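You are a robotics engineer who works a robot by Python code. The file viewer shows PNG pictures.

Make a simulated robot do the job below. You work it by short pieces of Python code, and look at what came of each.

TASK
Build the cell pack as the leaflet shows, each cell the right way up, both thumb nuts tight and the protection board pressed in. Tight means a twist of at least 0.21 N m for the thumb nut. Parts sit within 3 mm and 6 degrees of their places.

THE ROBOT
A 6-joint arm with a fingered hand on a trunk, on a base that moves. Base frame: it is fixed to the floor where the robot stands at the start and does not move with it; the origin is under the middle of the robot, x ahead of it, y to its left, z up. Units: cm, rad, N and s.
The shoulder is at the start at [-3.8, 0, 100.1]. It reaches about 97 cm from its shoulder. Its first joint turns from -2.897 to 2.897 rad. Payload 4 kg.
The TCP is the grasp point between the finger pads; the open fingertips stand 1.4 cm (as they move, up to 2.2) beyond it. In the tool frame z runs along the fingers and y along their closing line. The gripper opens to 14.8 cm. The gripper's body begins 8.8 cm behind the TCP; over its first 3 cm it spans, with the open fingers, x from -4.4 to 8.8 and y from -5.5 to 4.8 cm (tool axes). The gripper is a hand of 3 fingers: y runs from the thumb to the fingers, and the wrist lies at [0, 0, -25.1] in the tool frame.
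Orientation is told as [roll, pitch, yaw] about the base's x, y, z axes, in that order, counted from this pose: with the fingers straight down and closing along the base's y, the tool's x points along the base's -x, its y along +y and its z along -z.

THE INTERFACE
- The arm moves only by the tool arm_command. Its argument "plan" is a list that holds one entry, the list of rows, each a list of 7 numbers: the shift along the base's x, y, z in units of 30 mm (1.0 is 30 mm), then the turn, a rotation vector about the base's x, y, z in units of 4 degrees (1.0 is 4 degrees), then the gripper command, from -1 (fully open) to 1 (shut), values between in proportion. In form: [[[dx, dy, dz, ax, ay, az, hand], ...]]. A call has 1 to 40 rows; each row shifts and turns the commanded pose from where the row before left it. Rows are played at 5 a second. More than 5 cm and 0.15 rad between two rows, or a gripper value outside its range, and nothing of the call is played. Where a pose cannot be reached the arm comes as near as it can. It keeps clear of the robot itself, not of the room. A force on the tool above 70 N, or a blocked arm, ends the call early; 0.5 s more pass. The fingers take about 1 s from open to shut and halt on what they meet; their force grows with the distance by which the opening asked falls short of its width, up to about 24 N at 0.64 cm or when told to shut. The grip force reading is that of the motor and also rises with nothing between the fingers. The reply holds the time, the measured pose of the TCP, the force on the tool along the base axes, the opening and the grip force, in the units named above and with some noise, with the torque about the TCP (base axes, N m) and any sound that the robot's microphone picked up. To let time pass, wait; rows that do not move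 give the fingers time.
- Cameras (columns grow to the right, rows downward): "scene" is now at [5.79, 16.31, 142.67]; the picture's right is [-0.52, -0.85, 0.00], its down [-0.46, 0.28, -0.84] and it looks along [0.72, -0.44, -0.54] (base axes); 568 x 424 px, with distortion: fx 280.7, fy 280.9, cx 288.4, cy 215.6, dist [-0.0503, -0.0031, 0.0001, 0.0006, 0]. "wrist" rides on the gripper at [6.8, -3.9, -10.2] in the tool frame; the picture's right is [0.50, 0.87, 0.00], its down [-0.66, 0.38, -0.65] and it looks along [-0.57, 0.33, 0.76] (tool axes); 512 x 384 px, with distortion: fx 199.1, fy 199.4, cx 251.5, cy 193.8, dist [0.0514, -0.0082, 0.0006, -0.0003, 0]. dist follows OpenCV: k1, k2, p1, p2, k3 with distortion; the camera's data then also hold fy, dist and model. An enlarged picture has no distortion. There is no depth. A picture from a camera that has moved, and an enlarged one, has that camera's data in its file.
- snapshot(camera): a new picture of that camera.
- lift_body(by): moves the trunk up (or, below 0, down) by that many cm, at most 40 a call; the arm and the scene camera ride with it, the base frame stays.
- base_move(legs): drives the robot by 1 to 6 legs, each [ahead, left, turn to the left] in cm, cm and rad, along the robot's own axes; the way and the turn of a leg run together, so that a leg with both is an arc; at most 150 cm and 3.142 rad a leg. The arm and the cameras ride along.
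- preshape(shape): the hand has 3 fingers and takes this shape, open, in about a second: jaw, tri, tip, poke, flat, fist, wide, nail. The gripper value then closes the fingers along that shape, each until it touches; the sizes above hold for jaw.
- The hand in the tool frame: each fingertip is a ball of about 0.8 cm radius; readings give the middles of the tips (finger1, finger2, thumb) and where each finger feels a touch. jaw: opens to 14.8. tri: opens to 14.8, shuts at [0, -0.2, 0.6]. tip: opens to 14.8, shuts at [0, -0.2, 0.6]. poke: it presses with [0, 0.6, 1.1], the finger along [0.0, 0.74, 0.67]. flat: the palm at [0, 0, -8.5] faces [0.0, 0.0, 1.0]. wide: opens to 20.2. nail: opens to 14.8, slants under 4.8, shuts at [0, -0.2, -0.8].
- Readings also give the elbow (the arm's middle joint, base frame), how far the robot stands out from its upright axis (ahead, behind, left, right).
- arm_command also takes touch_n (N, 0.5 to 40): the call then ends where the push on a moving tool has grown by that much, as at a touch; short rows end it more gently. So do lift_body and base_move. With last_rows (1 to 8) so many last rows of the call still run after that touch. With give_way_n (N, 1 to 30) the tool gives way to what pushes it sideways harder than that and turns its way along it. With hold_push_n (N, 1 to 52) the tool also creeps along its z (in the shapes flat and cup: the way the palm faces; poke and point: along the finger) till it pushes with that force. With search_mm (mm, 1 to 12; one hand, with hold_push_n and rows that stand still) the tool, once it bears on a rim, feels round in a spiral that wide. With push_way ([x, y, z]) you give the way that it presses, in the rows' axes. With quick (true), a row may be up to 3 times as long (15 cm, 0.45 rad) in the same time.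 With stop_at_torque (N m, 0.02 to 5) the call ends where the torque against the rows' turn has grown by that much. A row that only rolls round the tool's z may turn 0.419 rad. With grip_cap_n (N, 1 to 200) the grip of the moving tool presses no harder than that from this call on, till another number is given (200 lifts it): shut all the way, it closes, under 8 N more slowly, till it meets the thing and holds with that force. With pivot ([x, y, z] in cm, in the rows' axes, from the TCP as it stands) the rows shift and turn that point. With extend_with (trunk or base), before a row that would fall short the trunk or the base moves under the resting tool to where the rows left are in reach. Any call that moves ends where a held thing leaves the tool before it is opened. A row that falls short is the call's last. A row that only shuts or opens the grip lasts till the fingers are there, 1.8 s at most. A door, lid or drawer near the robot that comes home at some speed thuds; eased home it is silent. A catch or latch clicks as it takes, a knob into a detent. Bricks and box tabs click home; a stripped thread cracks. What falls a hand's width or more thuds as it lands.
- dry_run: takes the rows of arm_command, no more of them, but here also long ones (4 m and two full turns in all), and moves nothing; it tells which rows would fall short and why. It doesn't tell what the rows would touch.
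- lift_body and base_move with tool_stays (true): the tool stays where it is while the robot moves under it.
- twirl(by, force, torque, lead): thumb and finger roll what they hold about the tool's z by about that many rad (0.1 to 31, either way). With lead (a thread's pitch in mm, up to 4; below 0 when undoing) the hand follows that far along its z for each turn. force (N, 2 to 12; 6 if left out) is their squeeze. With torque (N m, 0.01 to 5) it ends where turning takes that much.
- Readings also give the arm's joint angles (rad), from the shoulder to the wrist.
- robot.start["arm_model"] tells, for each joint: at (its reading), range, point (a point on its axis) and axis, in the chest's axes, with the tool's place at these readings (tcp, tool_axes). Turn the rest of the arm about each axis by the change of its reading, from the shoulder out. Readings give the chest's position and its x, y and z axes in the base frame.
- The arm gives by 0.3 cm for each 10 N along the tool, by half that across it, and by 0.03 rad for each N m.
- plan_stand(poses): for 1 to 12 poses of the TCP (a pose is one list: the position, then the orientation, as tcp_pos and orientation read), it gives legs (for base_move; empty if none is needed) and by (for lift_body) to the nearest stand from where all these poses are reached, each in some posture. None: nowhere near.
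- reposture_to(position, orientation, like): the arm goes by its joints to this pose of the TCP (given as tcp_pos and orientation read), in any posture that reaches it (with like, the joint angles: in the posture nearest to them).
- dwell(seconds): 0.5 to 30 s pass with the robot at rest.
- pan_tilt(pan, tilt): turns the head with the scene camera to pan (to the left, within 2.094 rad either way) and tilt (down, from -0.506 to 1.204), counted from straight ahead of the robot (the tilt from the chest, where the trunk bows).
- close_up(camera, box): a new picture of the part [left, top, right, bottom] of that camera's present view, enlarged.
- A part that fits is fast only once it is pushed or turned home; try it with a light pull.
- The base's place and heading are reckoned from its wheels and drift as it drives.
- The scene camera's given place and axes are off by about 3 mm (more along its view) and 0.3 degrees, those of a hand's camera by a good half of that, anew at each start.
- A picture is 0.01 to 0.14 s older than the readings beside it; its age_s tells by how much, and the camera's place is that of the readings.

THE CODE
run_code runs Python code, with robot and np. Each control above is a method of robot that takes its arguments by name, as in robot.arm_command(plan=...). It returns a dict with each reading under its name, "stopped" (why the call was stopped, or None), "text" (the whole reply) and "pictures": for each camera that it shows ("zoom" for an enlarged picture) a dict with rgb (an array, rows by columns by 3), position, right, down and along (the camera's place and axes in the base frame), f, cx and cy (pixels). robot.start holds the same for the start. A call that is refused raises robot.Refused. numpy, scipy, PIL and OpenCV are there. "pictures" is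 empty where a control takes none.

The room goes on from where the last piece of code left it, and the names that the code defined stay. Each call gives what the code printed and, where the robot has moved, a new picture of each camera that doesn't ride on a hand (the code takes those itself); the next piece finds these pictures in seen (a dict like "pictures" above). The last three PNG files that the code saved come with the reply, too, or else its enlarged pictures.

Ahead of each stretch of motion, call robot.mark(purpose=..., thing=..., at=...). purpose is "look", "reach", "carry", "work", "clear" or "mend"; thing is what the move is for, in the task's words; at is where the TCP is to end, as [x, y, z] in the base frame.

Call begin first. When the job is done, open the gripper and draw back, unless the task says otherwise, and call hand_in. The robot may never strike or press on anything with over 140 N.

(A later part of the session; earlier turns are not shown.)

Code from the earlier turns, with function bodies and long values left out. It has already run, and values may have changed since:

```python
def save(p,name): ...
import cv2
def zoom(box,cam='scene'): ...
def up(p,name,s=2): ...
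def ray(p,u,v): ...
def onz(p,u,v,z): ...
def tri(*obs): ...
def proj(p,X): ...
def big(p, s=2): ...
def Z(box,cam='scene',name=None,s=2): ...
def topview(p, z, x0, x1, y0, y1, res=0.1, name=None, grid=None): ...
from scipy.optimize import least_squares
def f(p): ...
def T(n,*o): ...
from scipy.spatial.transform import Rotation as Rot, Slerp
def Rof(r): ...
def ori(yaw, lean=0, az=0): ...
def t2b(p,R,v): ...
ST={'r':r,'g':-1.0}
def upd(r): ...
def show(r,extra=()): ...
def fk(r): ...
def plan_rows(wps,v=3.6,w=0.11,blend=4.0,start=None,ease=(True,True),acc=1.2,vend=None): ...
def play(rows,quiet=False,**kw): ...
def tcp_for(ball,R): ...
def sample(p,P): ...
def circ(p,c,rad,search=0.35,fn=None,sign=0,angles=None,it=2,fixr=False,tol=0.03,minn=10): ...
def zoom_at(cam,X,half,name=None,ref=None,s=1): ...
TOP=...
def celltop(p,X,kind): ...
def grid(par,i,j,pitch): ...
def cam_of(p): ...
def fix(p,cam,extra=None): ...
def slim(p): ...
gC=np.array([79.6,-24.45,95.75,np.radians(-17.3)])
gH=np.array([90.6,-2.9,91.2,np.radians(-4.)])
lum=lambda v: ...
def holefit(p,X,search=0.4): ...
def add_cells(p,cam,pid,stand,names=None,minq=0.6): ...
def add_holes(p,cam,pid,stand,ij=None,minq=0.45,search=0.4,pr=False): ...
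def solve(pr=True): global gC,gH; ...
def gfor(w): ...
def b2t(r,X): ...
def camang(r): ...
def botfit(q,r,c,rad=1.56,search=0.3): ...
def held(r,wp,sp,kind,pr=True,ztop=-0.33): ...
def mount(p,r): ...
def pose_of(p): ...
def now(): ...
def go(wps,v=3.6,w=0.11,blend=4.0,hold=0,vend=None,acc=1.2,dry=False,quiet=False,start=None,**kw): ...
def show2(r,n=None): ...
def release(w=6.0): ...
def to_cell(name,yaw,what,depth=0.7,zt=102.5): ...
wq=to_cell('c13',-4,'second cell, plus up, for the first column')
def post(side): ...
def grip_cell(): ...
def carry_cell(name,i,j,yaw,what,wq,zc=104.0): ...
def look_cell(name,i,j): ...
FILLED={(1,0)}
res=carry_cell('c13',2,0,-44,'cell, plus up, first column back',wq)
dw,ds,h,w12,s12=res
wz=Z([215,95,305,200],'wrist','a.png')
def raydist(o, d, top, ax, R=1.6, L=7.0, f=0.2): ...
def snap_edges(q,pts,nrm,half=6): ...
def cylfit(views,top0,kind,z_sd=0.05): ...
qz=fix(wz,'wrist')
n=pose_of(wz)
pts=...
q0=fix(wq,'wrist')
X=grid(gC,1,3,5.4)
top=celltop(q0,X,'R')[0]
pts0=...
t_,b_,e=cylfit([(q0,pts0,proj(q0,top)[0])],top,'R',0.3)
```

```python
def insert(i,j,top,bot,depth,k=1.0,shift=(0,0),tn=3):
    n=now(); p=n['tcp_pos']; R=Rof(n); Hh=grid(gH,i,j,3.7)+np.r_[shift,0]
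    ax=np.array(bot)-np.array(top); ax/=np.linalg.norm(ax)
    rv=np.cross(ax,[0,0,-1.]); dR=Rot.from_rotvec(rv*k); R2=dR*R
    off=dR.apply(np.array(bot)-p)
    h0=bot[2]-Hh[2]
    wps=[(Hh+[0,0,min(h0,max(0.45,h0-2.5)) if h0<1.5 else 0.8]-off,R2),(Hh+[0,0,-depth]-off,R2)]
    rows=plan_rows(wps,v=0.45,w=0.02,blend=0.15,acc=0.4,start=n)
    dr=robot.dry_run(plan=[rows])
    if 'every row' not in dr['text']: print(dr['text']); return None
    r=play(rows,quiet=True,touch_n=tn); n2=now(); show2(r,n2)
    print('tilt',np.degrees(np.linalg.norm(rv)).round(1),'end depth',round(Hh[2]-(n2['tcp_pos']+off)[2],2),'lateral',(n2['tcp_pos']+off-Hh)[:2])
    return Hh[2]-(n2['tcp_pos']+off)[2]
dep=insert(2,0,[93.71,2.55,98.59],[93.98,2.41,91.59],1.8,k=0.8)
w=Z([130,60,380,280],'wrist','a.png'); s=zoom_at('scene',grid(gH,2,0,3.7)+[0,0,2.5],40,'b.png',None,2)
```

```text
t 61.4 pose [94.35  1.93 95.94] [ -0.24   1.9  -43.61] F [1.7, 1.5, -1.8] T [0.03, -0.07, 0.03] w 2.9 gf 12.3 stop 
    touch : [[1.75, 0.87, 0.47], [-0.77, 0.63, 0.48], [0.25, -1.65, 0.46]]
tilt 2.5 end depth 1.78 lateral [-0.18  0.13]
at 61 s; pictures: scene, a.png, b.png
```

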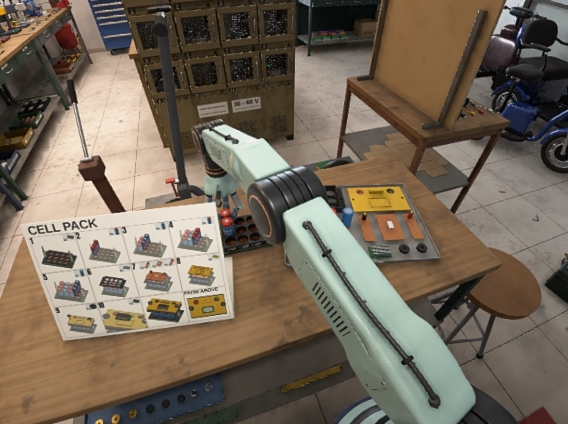

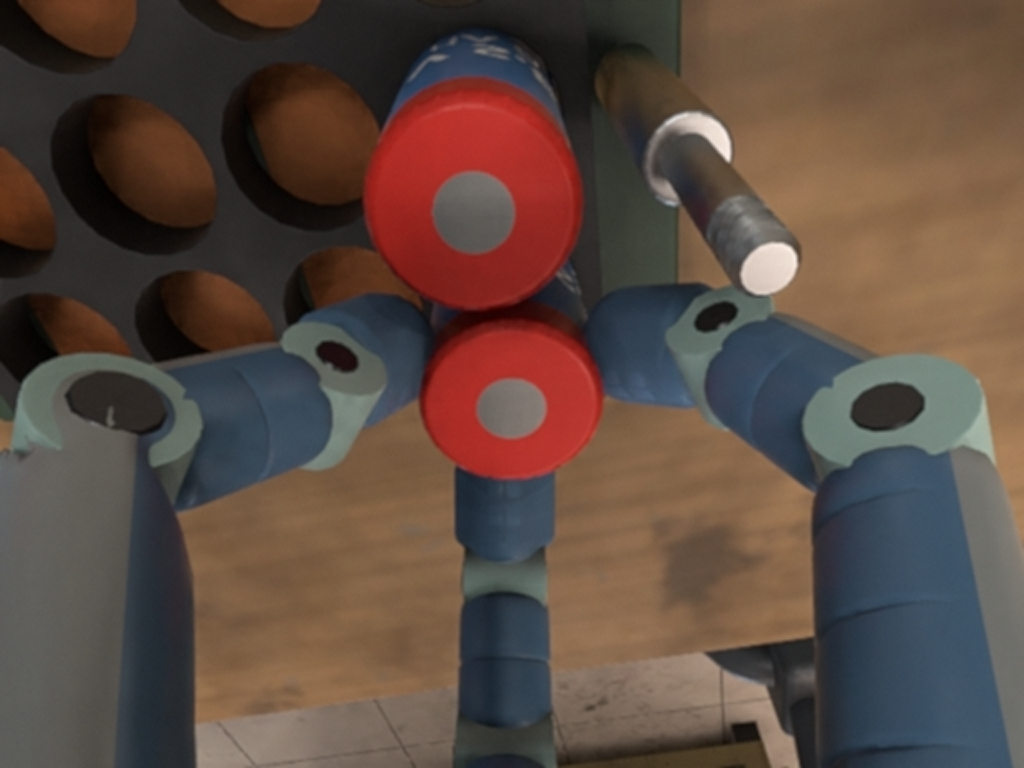

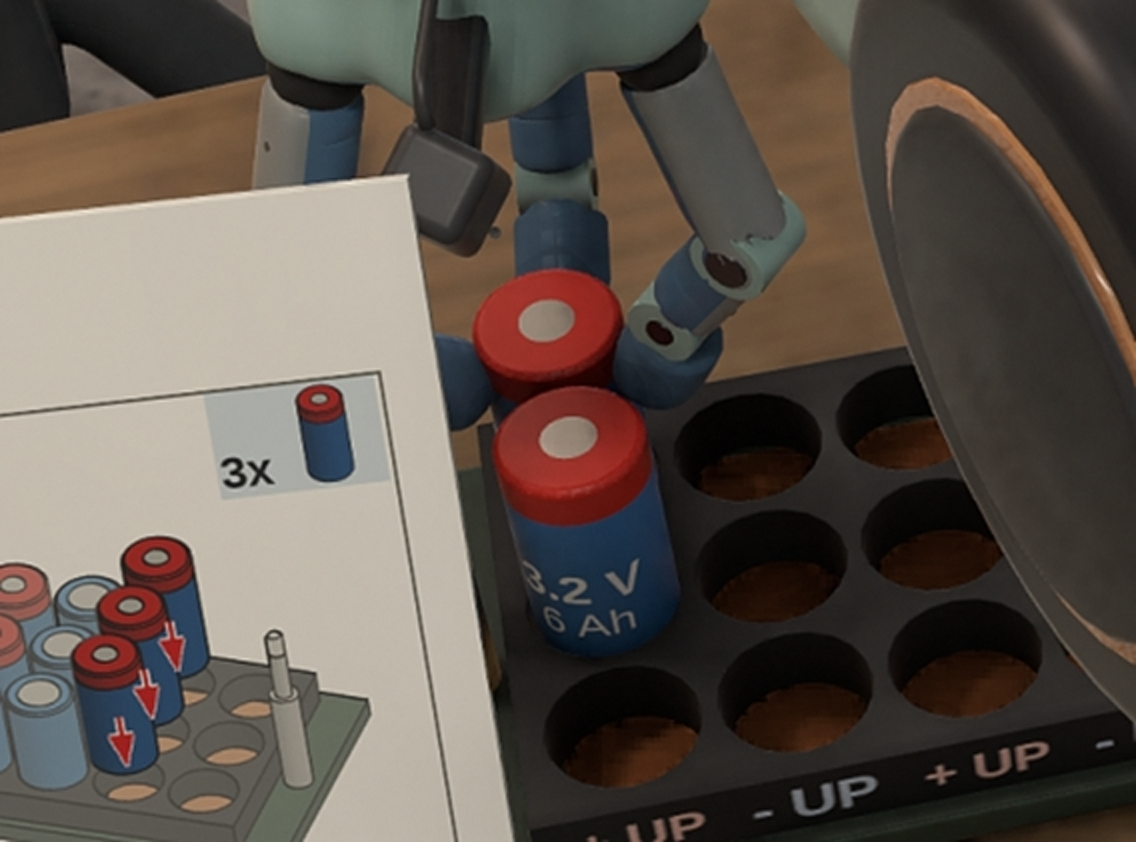

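```python
FILLED.add((2,0)); GC=np.array([0.0,-0.15,0])
robot.mark(purpose='clear',thing='cell',at=[94.3,1.9,102.5])
release(4.7)
wq=to_cell('c00',28,'third cell, plus up, for the first column'); save(wq,'a.png')
print(add_cells(wq,'wrist','w13',1,['c00','c01','c10','c20','c21','c12']))
solve()
def seats(name='b.png'):
    s=zoom_at('scene',gH[:3]+[0,0,3.5],45,name,None,2); q=fix(s,'scene')
    for (i,j) in sorted(FILLED):
        X=np.r_[grid(gH,i,j,3.7)[:2],96.05]; o=celltop(q,X,'R' if j%2==0 else 'B')
        print((i,j),None if not o else (np.round(o[0]-X,2)[:2],round(o[2],2)),end='; ')
    print(); return s
seats();
```

```text
open 4.88 [[2.83, 1.59, 0.48], [-2.71, 1.55, 0.62], [-0.1, -3.15, 0.51]] None []
t 66.8 pose [ 76.99 -15.1   95.2 ] [ 0.18 -0.15 28.01] F [-0.7, 0.0, 0.1] T [-0.01, -0.02, 0.0] w 4.88 gf 0.0 stop 
cell top in tool [ 0.07 -0.16 -0.14] vs grid [0.18 0.01 0.  ] [[2.83, 1.59, 0.48], [-2.71, 1.55, 0.62], [-0.1, -3.15, 0.51]]
3
rms 0.4399767087462828 n 110
wrist [-0.071 -0.056 -0.122] [0.049 0.065 0.088] sd [0.048 0.112 0.126]
scene [-0.044  0.085  0.026] [-0.22   0.016  0.098]
cells [ 79.674 -24.504  95.355] -17.14085270948539 sd [0.045 0.044 0.163]
holder [89.946 -3.151 90.92 ] -5.3085161229400155 sd [0.046 0.046 0.164] [5.399 3.7  ] {0: array([-0.049,  0.087,  0.001])}
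(1, 0) (array([ 0.06, -0.06]), np.float64(1.0)); (2, 0) (array([ 0.13, -0.  ]), np.float64(1.0));
at 67 s; pictures: scene, a.png, b.png
```

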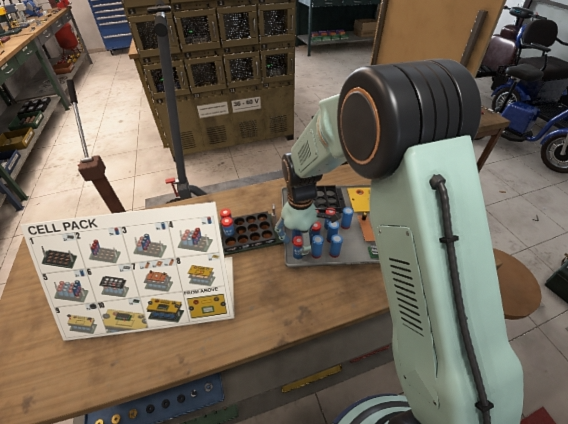

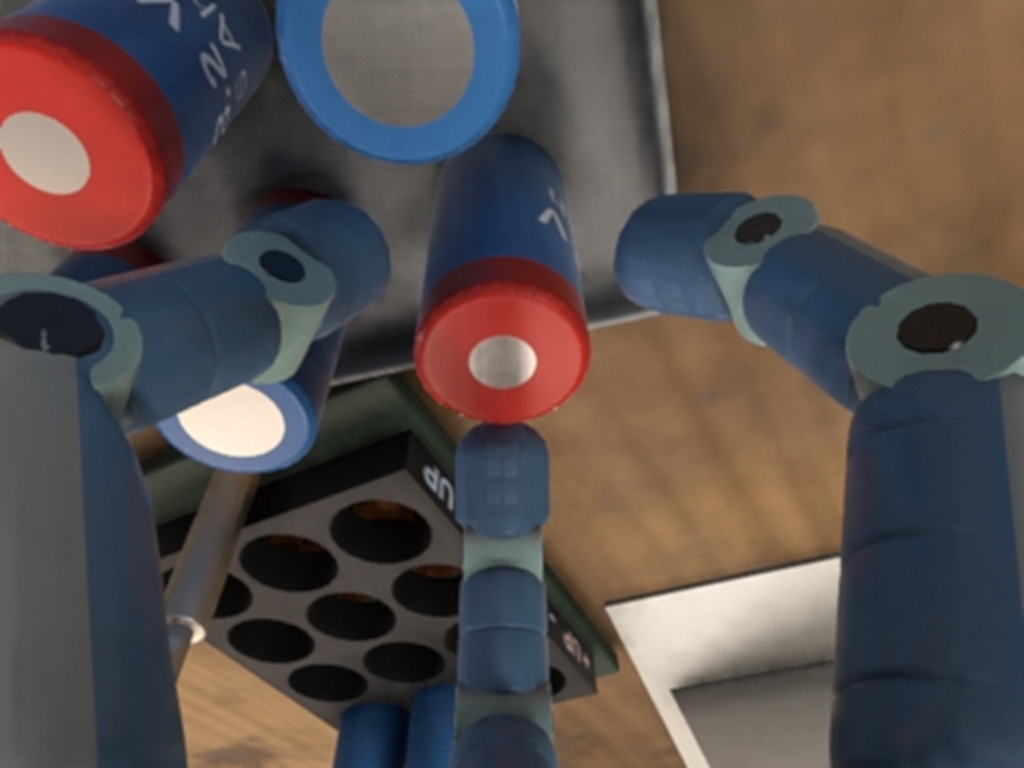

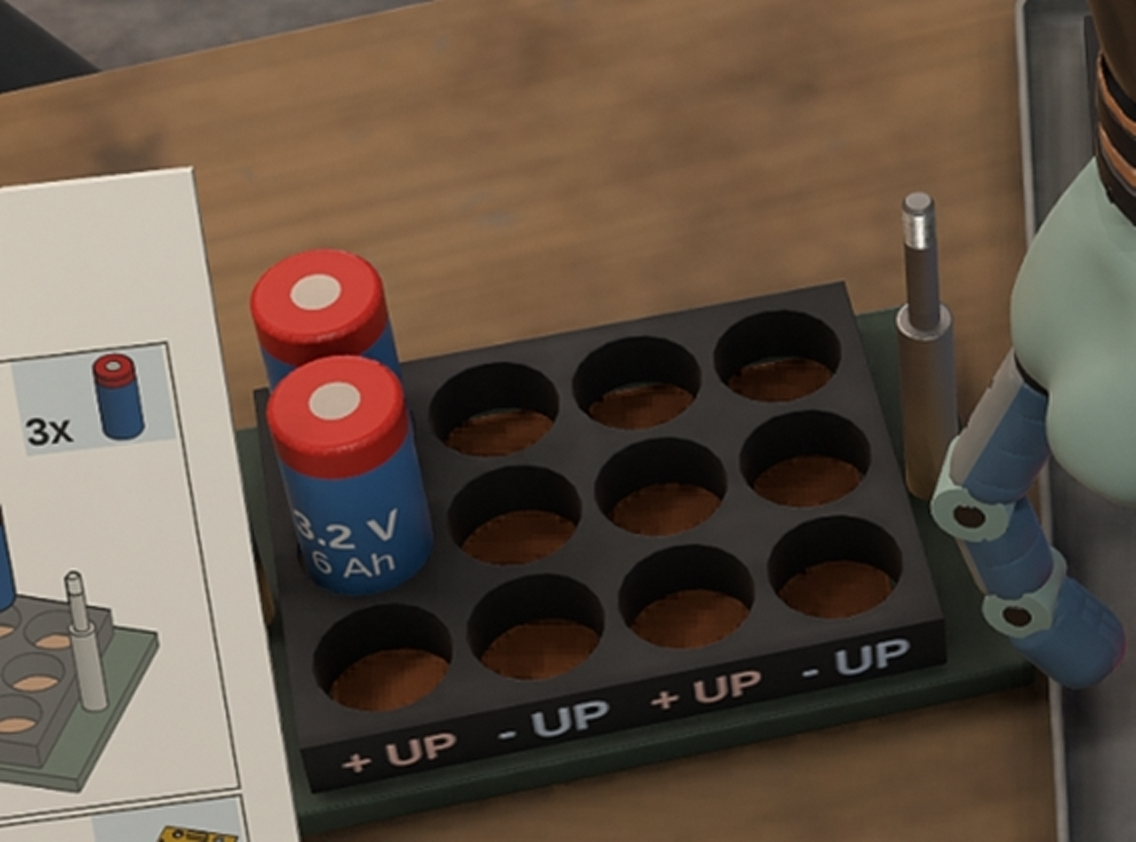

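```python
def grip_cell(cap=4):
    r=play([[0,0,0,0,0,0,1.0]],grip_cap_n=cap,quiet=True); print('grip',r['clock'],r['width'],r['grip_force'],r['fingertips'],r.get('touch')); return r
def carry2(name,i,j,yaw,what,via,blend,hov=0.9,bias=(0,0)):
    X=grid(gC,int(name[1]),int(name[2]),5.4); n=now(); p=n['tcp_pos']
    ztop=b2t(n,X)[2]; ST['ztop']=ztop
    Hh=grid(gH,i,j,3.7); R=ori(yaw)
    wq=Z([190,110,320,250],'wrist',None); t=b2t(n,celltop(fix(wq,'wrist'),X,TOP[name])[0]); print('top in tool after closing',t)
    off=t2b([0,0,0],R,np.array([t[0]*0.5,-0.1+t[1]*0.5,ztop+7.0]))
    tg=Hh+[bias[0],bias[1],hov]-off
    robot.mark(purpose='carry',thing=what,at=list(tg-[0,0,2.4]))
    pts=[[p[0],p[1],via[0]]]+[list(v) if v[0] is not None else [tg[0],tg[1],v[2]] for v in via[1:]]
    d=np.r_[0,np.cumsum(np.linalg.norm(np.diff(np.array(pts)[:,:2],axis=0),axis=1))]; rv=(R*Rof(n).inv()).as_rotvec()
    wps=[(q,Rot.from_rotvec(rv*f)*Rof(n)) for q,f in zip(pts,d/d[-1])]+[(tg,R)]
    rows=plan_rows(wps,blend=blend,vend=0.35,start=n)
    dr=robot.dry_run(plan=[rows])
    if 'every row' not in dr['text']: print(dr['text']); return None
    r=play(rows,quiet=True,grip_cap_n=12); show2(r); print(r['fingertips'])
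    return look_cell(name,i,j)
print(proj(fix(robot.snapshot(camera='scene')['pictures']['scene'],'scene'),[79.8,4.23,114.73]))
grip_cell()
res=carry2('c00',0,0,36,'cell, plus up, first column front',[104.8,(85.3,-5.5,103.5),(86.3,0.3,99.8)],[2.5,3,2],bias=(-0.15,0))
```

```text
[[214.25 198.71]]
grip 68.1 2.99 4.1 [[1.96, 1.1, 0.62], [-1.81, 0.96, 0.58], [0.02, -2.34, 0.51]] [[1.34, 0.69, 0.61], [-1.28, 0.66, 0.55], [0.05, -1.67, 0.48]]
top in tool after closing [ 0.06 -0.11 -0.14]
t 71.0 pose [86.69  2.78 98.62] [-0.2   0.37 36.05] F [0.3, -0.6, -1.3] T [-0.03, -0.02, 0.01] w 3.0 gf 12.0 stop 
    touch : [[1.45, 0.84, 0.5], [-1.22, 0.72, 0.52], [0.11, -1.62, 0.5]]
[[1.88, 1.12, 0.49], [-1.7, 1.0, 0.56], [0.03, -2.25, 0.45]]
wrist: top [86.71  2.67 98.77] r 0.62 tool [ 0.05 -0.11 -0.14] bot [86.69  2.43 91.77] q 0.89 tool [ 0.16 -0.27  6.86]
scene: top (array([86.81,  2.46, 98.77]), np.float64(0.668), np.float64(0.47)) bot (array([86.73,  2.6 , 91.77]), np.float64(1.0))
pocket shifts [0.08 0.05] [-0. -0.] | end minus pocket: wrist [-0.18 -0.38] scene [-0.15 -0.09] height 0.85
at 71 s; pictures: scene, a.png, b.png
```

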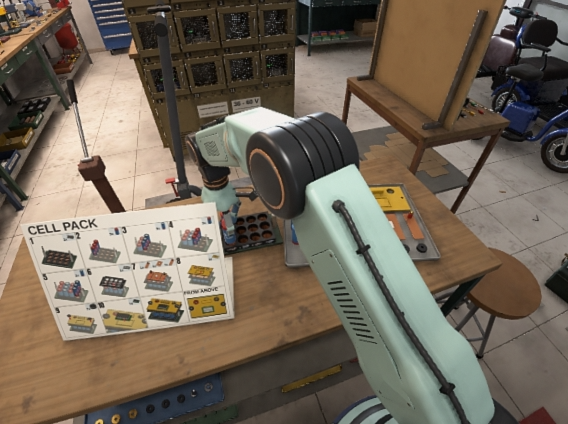

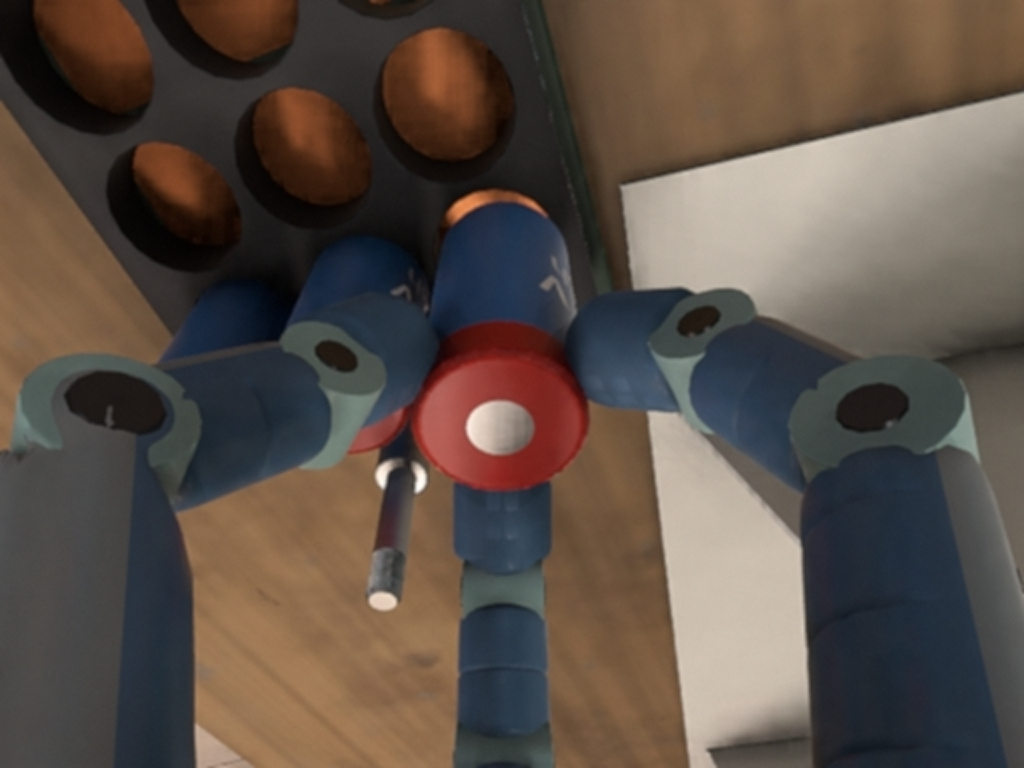

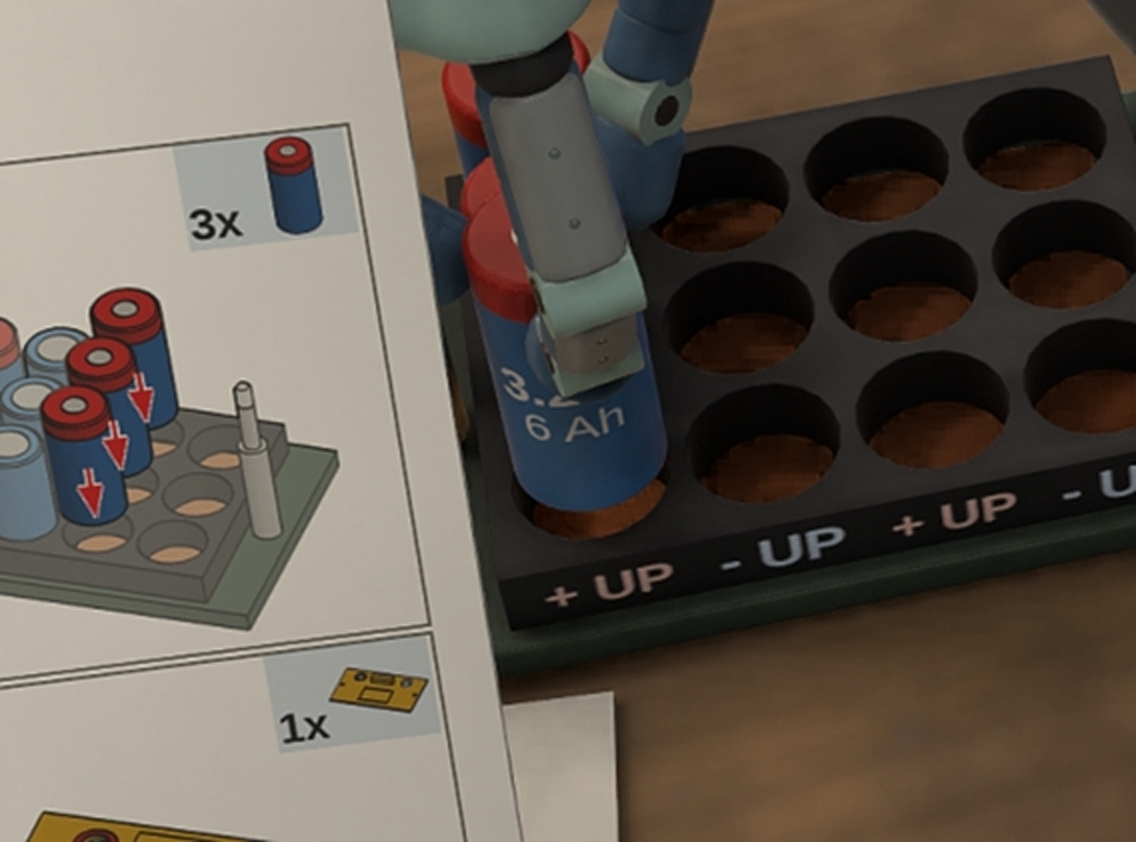

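```python
BOTFN={'R':lambda v:(v[...,2]-v[...,0])/(v[...,2]+v[...,0]+40)*1.0+0*v[...,0],'B':lambda v:(v[...,0]-v[...,1])/(v[...,0]+v[...,1]+20)}
def botfn(kind):
    f=BOTFN[kind]
    return (lambda v:np.clip(f(v),0.02,0.35)) if kind=='R' else (lambda v:np.clip(f(v),0.3,0.65))
def held(r,wp,sp,kind,pr=True,ztop=-0.33):
    qw=fix(wp,'wrist'); top0=t2b(r['tcp_pos'],Rof(r),np.array([0.1,-0.15,ztop]))
    o=celltop(qw,top0,kind); top=o[0]; a=camang(r)
    ob=circ(qw,top-[0,0,7.0],1.6,0.45,botfn(kind),-1,angles=np.arange(a-70,a+71,2.5),it=3,fixr=True,tol=0.025)
    out={'top':top,'bot':ob[0],'q':ob[2]}
    if pr: print('wrist: top',top,'r',round(o[1],3),'tool',b2t(r,top),'bot',ob[0],'q',round(ob[2],2),'tool',b2t(r,ob[0]))
    im=qw['rgb'].copy()
    for u,v in proj(qw,np.c_[ob[3],np.full(len(ob[3]),ob[0][2])]): cv2.circle(im,(int(round(u)),int(round(v))),1,(0,255,0),-1)
    save({'rgb':im},'a.png')
    if sp is not None:
        qs=fix(sp,'scene')
        d=qs['position']-top; a=np.degrees(np.arctan2(d[1],d[0]))
        ob2=circ(qs,ob[0],1.6,0.45,botfn(kind),-1,angles=np.arange(a-70,a+71,2.5),it=3,fixr=True,tol=0.025)
        if pr: print('scene: bot',None if not ob2 else (ob2[0],round(ob2[2],2)))
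        out['sbot']=ob2[0] if ob2 and ob2[2]>0.6 else None
    return out
res=look_cell('c00',0,0)
```

```text
wrist: top [86.7   2.67 98.77] r 0.617 tool [ 0.06 -0.1  -0.15] bot [86.66  2.86 91.77] q 0.67 tool [-0.06  0.1   6.85]
scene: bot (array([86.78,  2.61, 91.77]), np.float64(0.93))
pocket shifts [0.08 0.04] [ 0. -0.] | end minus pocket: wrist [-0.21  0.06] scene [-0.09 -0.09] height 0.85
at 71 s; pictures: b.png, a.png
```

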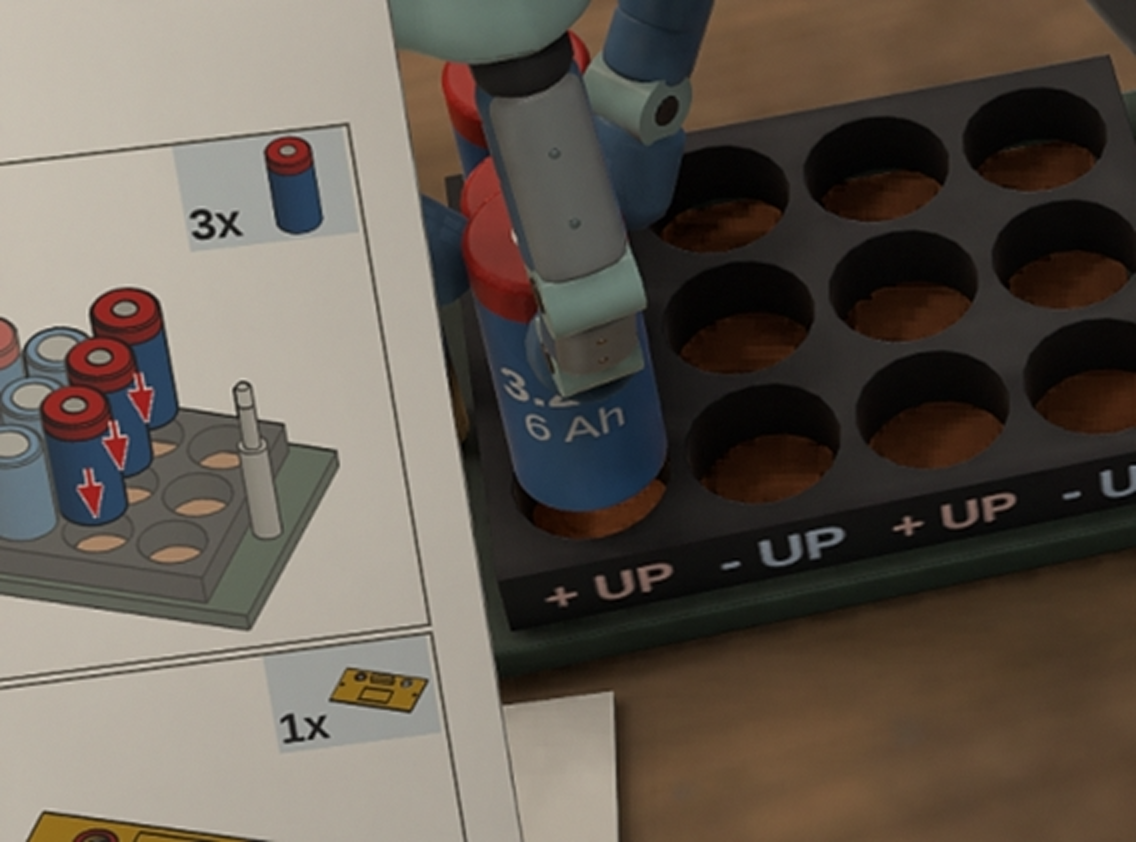

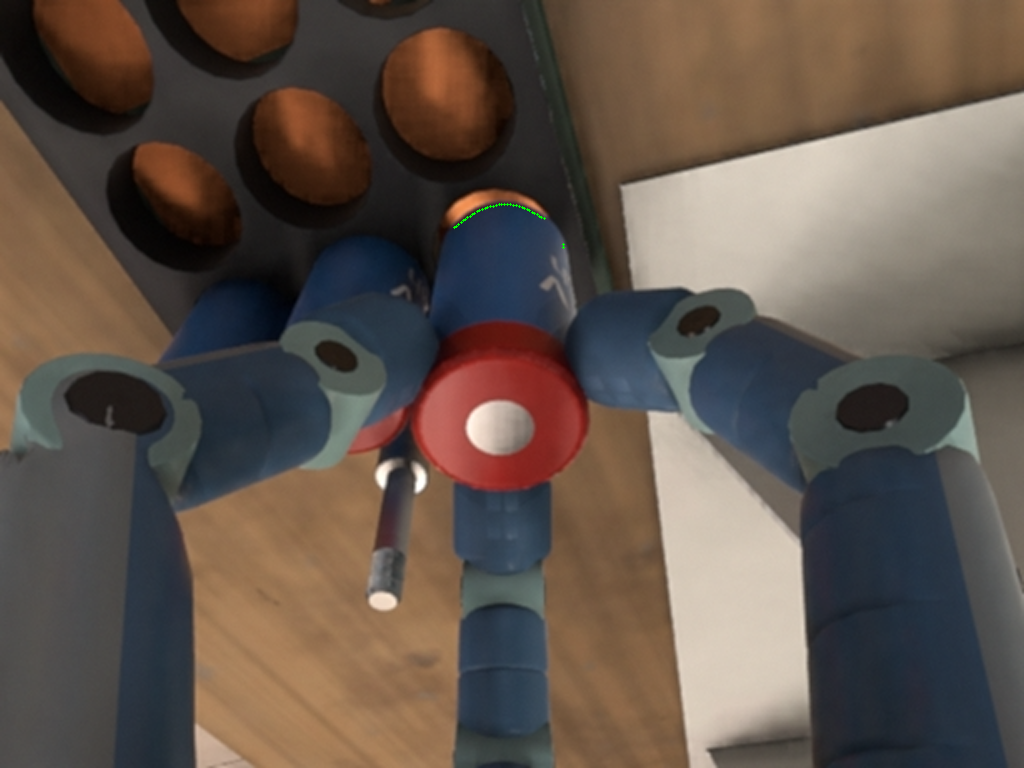

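```python
def botfn(kind): return lambda v:v[...,0]-2.78*v[...,1]+1.78*v[...,2]
def finish(i,j,res,depth,k=0.7):
    dw,ds,h,wq_,sq_=res
    d=dw if ds is None else 0.6*dw+0.4*ds
    Hh=grid(gH,i,j,3.7); bot=np.r_[Hh[:2]+d,h['bot'][2]]
    a=np.radians(camang(pose_of(wq_))); top=bot+(h['top']-h['bot'])-np.r_[0.04*np.array([np.cos(a),np.sin(a)]),0]
    return insert(i,j,top,bot,depth,k=k)
res=look_cell('c00',0,0)
if res[1] is not None and np.linalg.norm(res[0]-res[1])<0.2:
    dep=finish(0,0,res,1.8)
    w=Z([130,60,380,280],'wrist','a.png'); s=zoom_at('scene',grid(gH,0,0,3.7)+[0,0,2.5],40,'b.png',None,2)
```

```text
wrist: top [86.71  2.67 98.77] r 0.62 tool [ 0.05 -0.11 -0.15] bot [86.62  2.74 91.77] q 0.82 tool [0.04 0.03 6.85]
scene: bot (array([86.71,  2.59, 91.77]), np.float64(0.63))
pocket shifts [0.08 0.05] [ 0. -0.] | end minus pocket: wrist [-0.25 -0.07] scene [-0.17 -0.11] height 0.85
t 72.8 pose [86.69  2.86 96.12] [-0.8  -0.17 36.13] F [0.2, -0.3, -1.2] T [0.0, -0.01, -0.02] w 2.97 gf 11.8 stop 
    touch : [[1.51, 0.71, 0.5], [-1.18, 0.69, 0.52], [0.13, -1.74, 0.49]]
tilt 0.9 end depth 1.66 lateral [-0.15 -0.03]
at 73 s; pictures: scene, a.png, b.png
```

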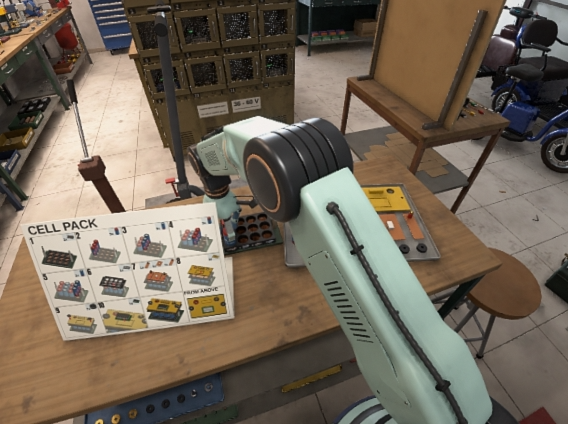

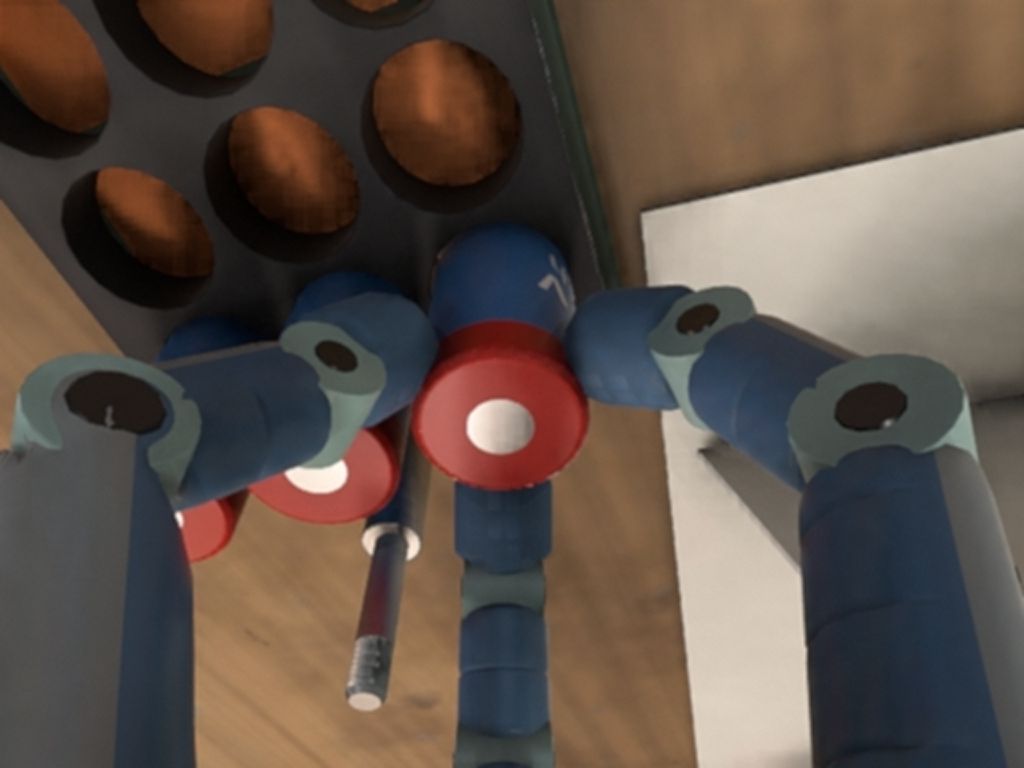

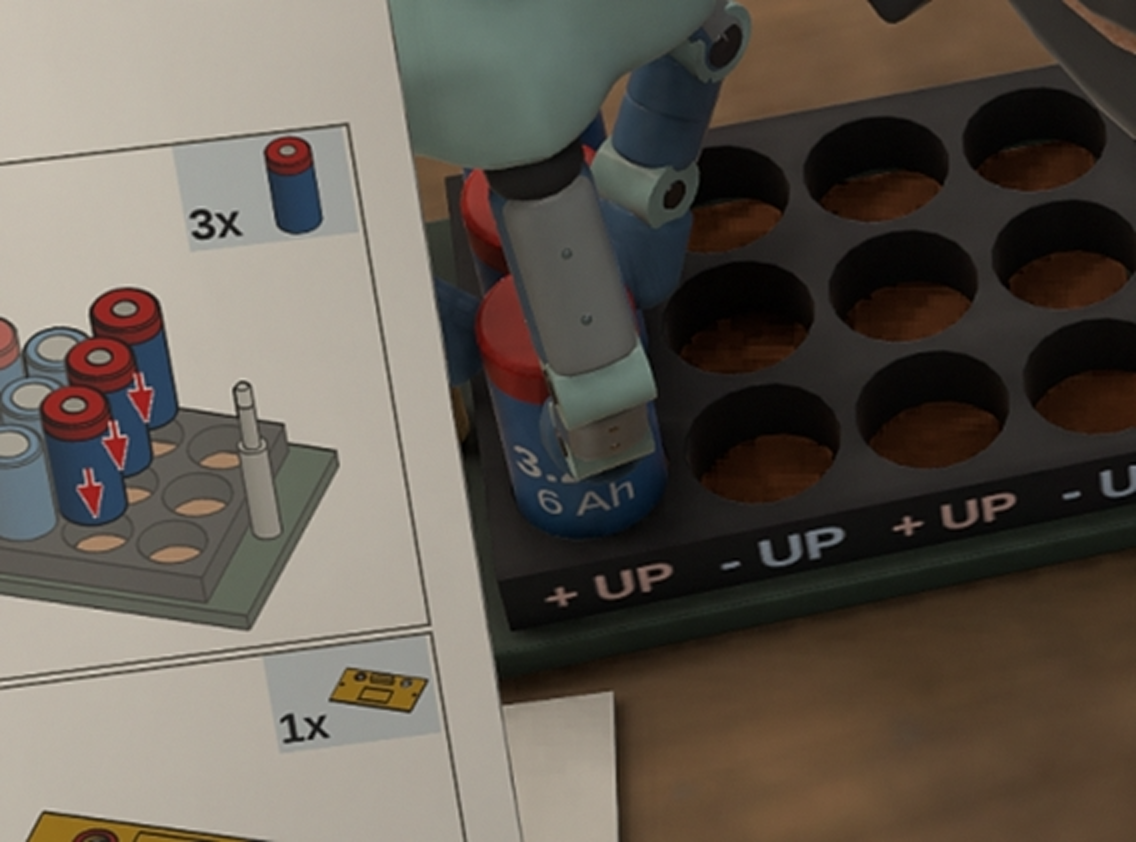

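```python
FILLED.add((0,0))
def to_cell(name,yaw,what,depth=0.7,zt=102.3,via=None,w=4.8):
    X=grid(gC,int(name[1]),int(name[2]),5.4); R=ori(yaw)
    tg=X+[0,0,0.55-depth]-t2b([0,0,0],R,GC)
    n=now(); p=n['tcp_pos']
    robot.mark(purpose='reach',thing=what,at=list(tg))
    g=gfor(w) if abs(gfor(w)-ST['g'])*7.4>0.35 else ST['g']
    wps=[([p[0],p[1],zt],Rof(n))]+[(v,None) for v in (via or [])]+[([tg[0],tg[1],100.3],R),(tg,R)]
    rows=plan_rows(wps,blend=[1.8]+[3]*len(via or [])+[2.2],vend=0.35,start=n)
    for k in range(len(rows)):
        if k>=4: rows[k][6]=g
    r=play(rows,quiet=True); show2(r)
    wq=Z([130,80,380,300],'wrist',None); n=pose_of(wq)
    o=celltop(fix(wq,'wrist'),X,TOP[name]); print('cell top in tool',b2t(n,o[0]),'vs grid',o[0]-X,round(o[2],2),r['fingertips'],r.get('touch'))
    return wq
robot.mark(purpose='clear',thing='cell',at=[86.7,2.8,100.3])
release(4.7)
wq=to_cell('c01',28,'first cell, minus up, for the second column',zt=100.2,via=[[85,-4,101]]); save(wq,'a.png')
seats();
```

```text
open 4.78 [[2.68, 1.59, 0.6], [-2.69, 1.59, 0.57], [-0.03, -3.22, 0.54]] None []
t 76.7 pose [ 75.27 -20.35  95.12] [ 0.21 -0.07 27.75] F [-0.8, -0.3, -0.6] T [-0.01, -0.02, -0.03] w 4.8 gf 0.0 stop 
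cell top in tool [-0.1  -0.16 -0.23] vs grid [ 0.12 -0.12  0.  ] 1.0 [[2.68, 1.59, 0.6], [-2.69, 1.59, 0.57], [-0.03, -3.22, 0.54]] None
(0, 0) (array([ 0.05, -0.05]), np.float64(1.0)); (1, 0) (array([ 0.04, -0.05]), np.float64(1.0)); (2, 0) (array([ 0.11, -0.  ]), np.float64(1.0));
at 77 s; pictures: scene, a.png, b.png
```

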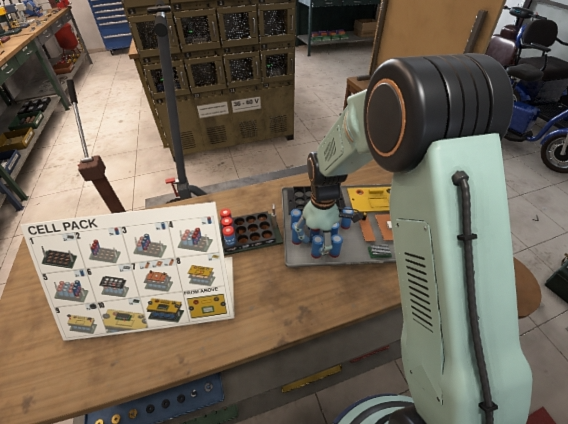

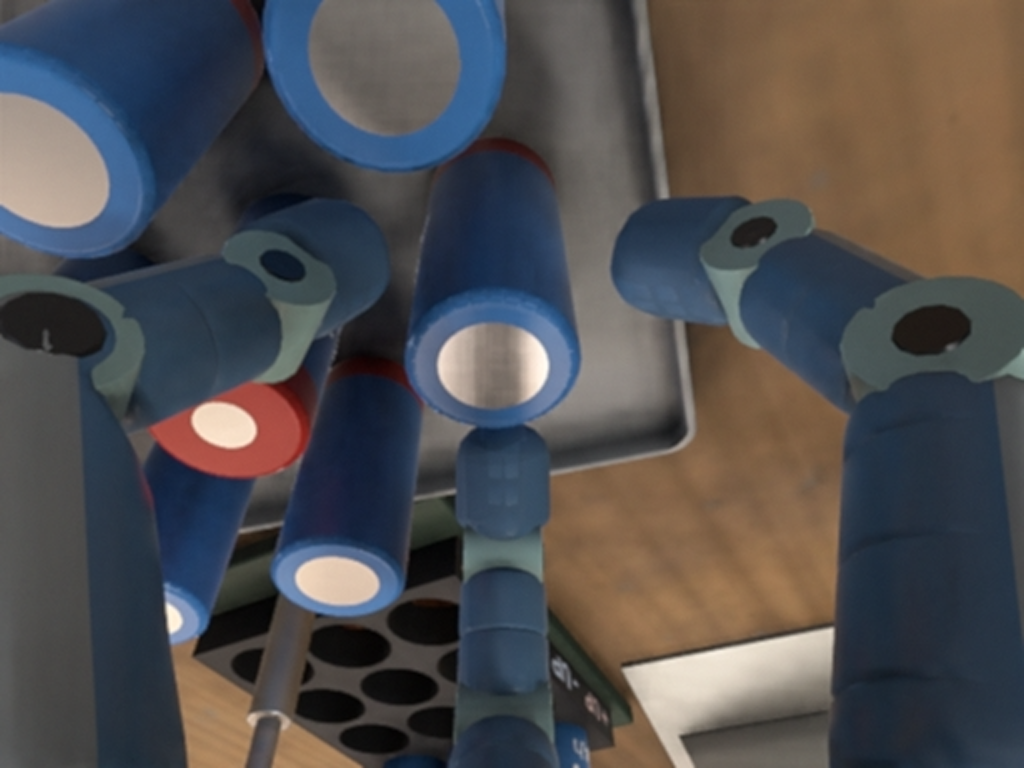

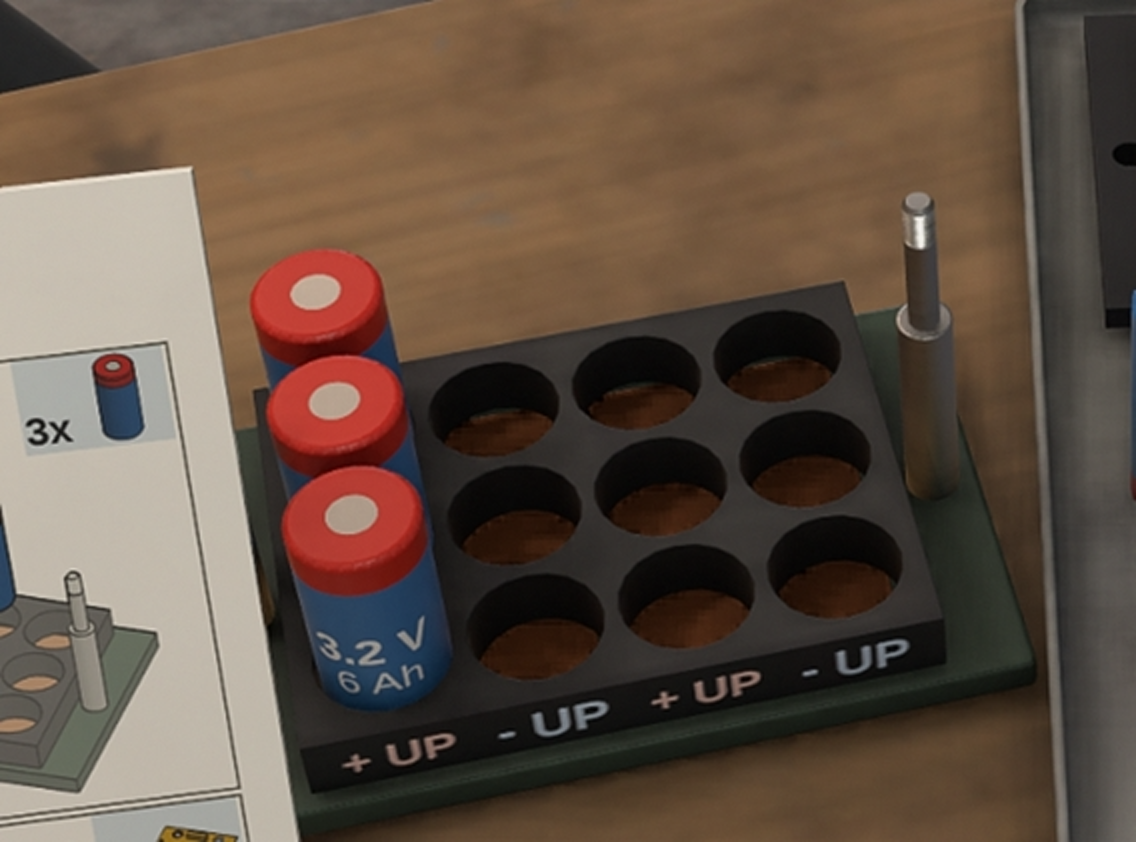

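```python
def place(name,i,j,yaw,what,via,blend,depth,bias=(-0.05,-0.1)):
    r=grip_cell()
    if not(2.6<r['width']<3.4 and r.get('touch') and all(t is not None for t in r['touch'])): print('GRIP?'); return False
    global res
    res=carry2(name,i,j,yaw,what,via,blend,bias=bias)
    if res is None: return False
    dw,ds,h=res[:3]
    if h['q']<0.55 or (ds is not None and np.linalg.norm(dw-ds)>0.22) or np.linalg.norm(dw)>0.6: print('CHECK'); return False
    dep=finish(i,j,res,depth)
    ok=dep is not None and dep>depth-0.3 and not ST['r']['stopped']
    if ok: FILLED.add((i,j))
    else: print('NOT IN')
    return ok
ok=place('c01',2,1,10,'cell, minus up, second column back',[104.8,(84.5,-8.5,104.8),(93.3,-2.3,102.5)],[2.5,4,2],1.5)
print(ok)
w=Z([130,60,380,280],'wrist','c.png')
```

```text
grip 78.0 2.9 3.8 [[1.8, 0.95, 0.58], [-1.91, 1.1, 0.59], [0.06, -2.26, 0.69]] [[1.27, 0.7, 0.58], [-1.42, 0.79, 0.64], [-0.09, -1.68, 0.63]]
top in tool after closing [-0.06 -0.13 -0.23]
t 81.5 pose [93.5  -1.35 98.7 ] [ 0.09  0.23 10.4 ] F [0.3, -0.3, -0.9] T [-0.02, -0.01, 0.03] w 2.85 gf 11.7 stop 
    touch : [[1.23, 0.67, 0.5], [-1.36, 0.83, 0.6], [-0.08, -1.65, 0.53]]
[[1.8, 1.02, 0.48], [-1.86, 1.07, 0.7], [-0.04, -2.19, 0.61]]
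wrist: top [93.61 -1.43 98.93] r 1.009 tool [-0.09 -0.11 -0.23] bot [93.56 -1.33 91.93] q 0.84 tool [-0.08 -0.01  6.77]
scene: bot (array([93.67, -1.43, 91.93]), np.float64(0.88))
pocket shifts [-0.08  0.03] [-0.01 -0.01] | end minus pocket: wrist [-0.19  0.27] scene [-0.22  0.25] height 1.01
t 83.2 pose [93.76 -1.67 96.18] [-0.76 -0.23 10.34] F [0.2, 0.0, -2.2] T [0.0, 0.01, 0.01] w 2.85 gf 11.5 stop 
    touch : [[1.26, 0.75, 0.57], [-1.44, 0.8, 0.63], [-0.16, -1.7, 0.38]]
tilt 1.0 end depth 1.51 lateral [ 0.12 -0.11]
True
at 83 s; pictures: scene, b.png, a.png, c.png
```

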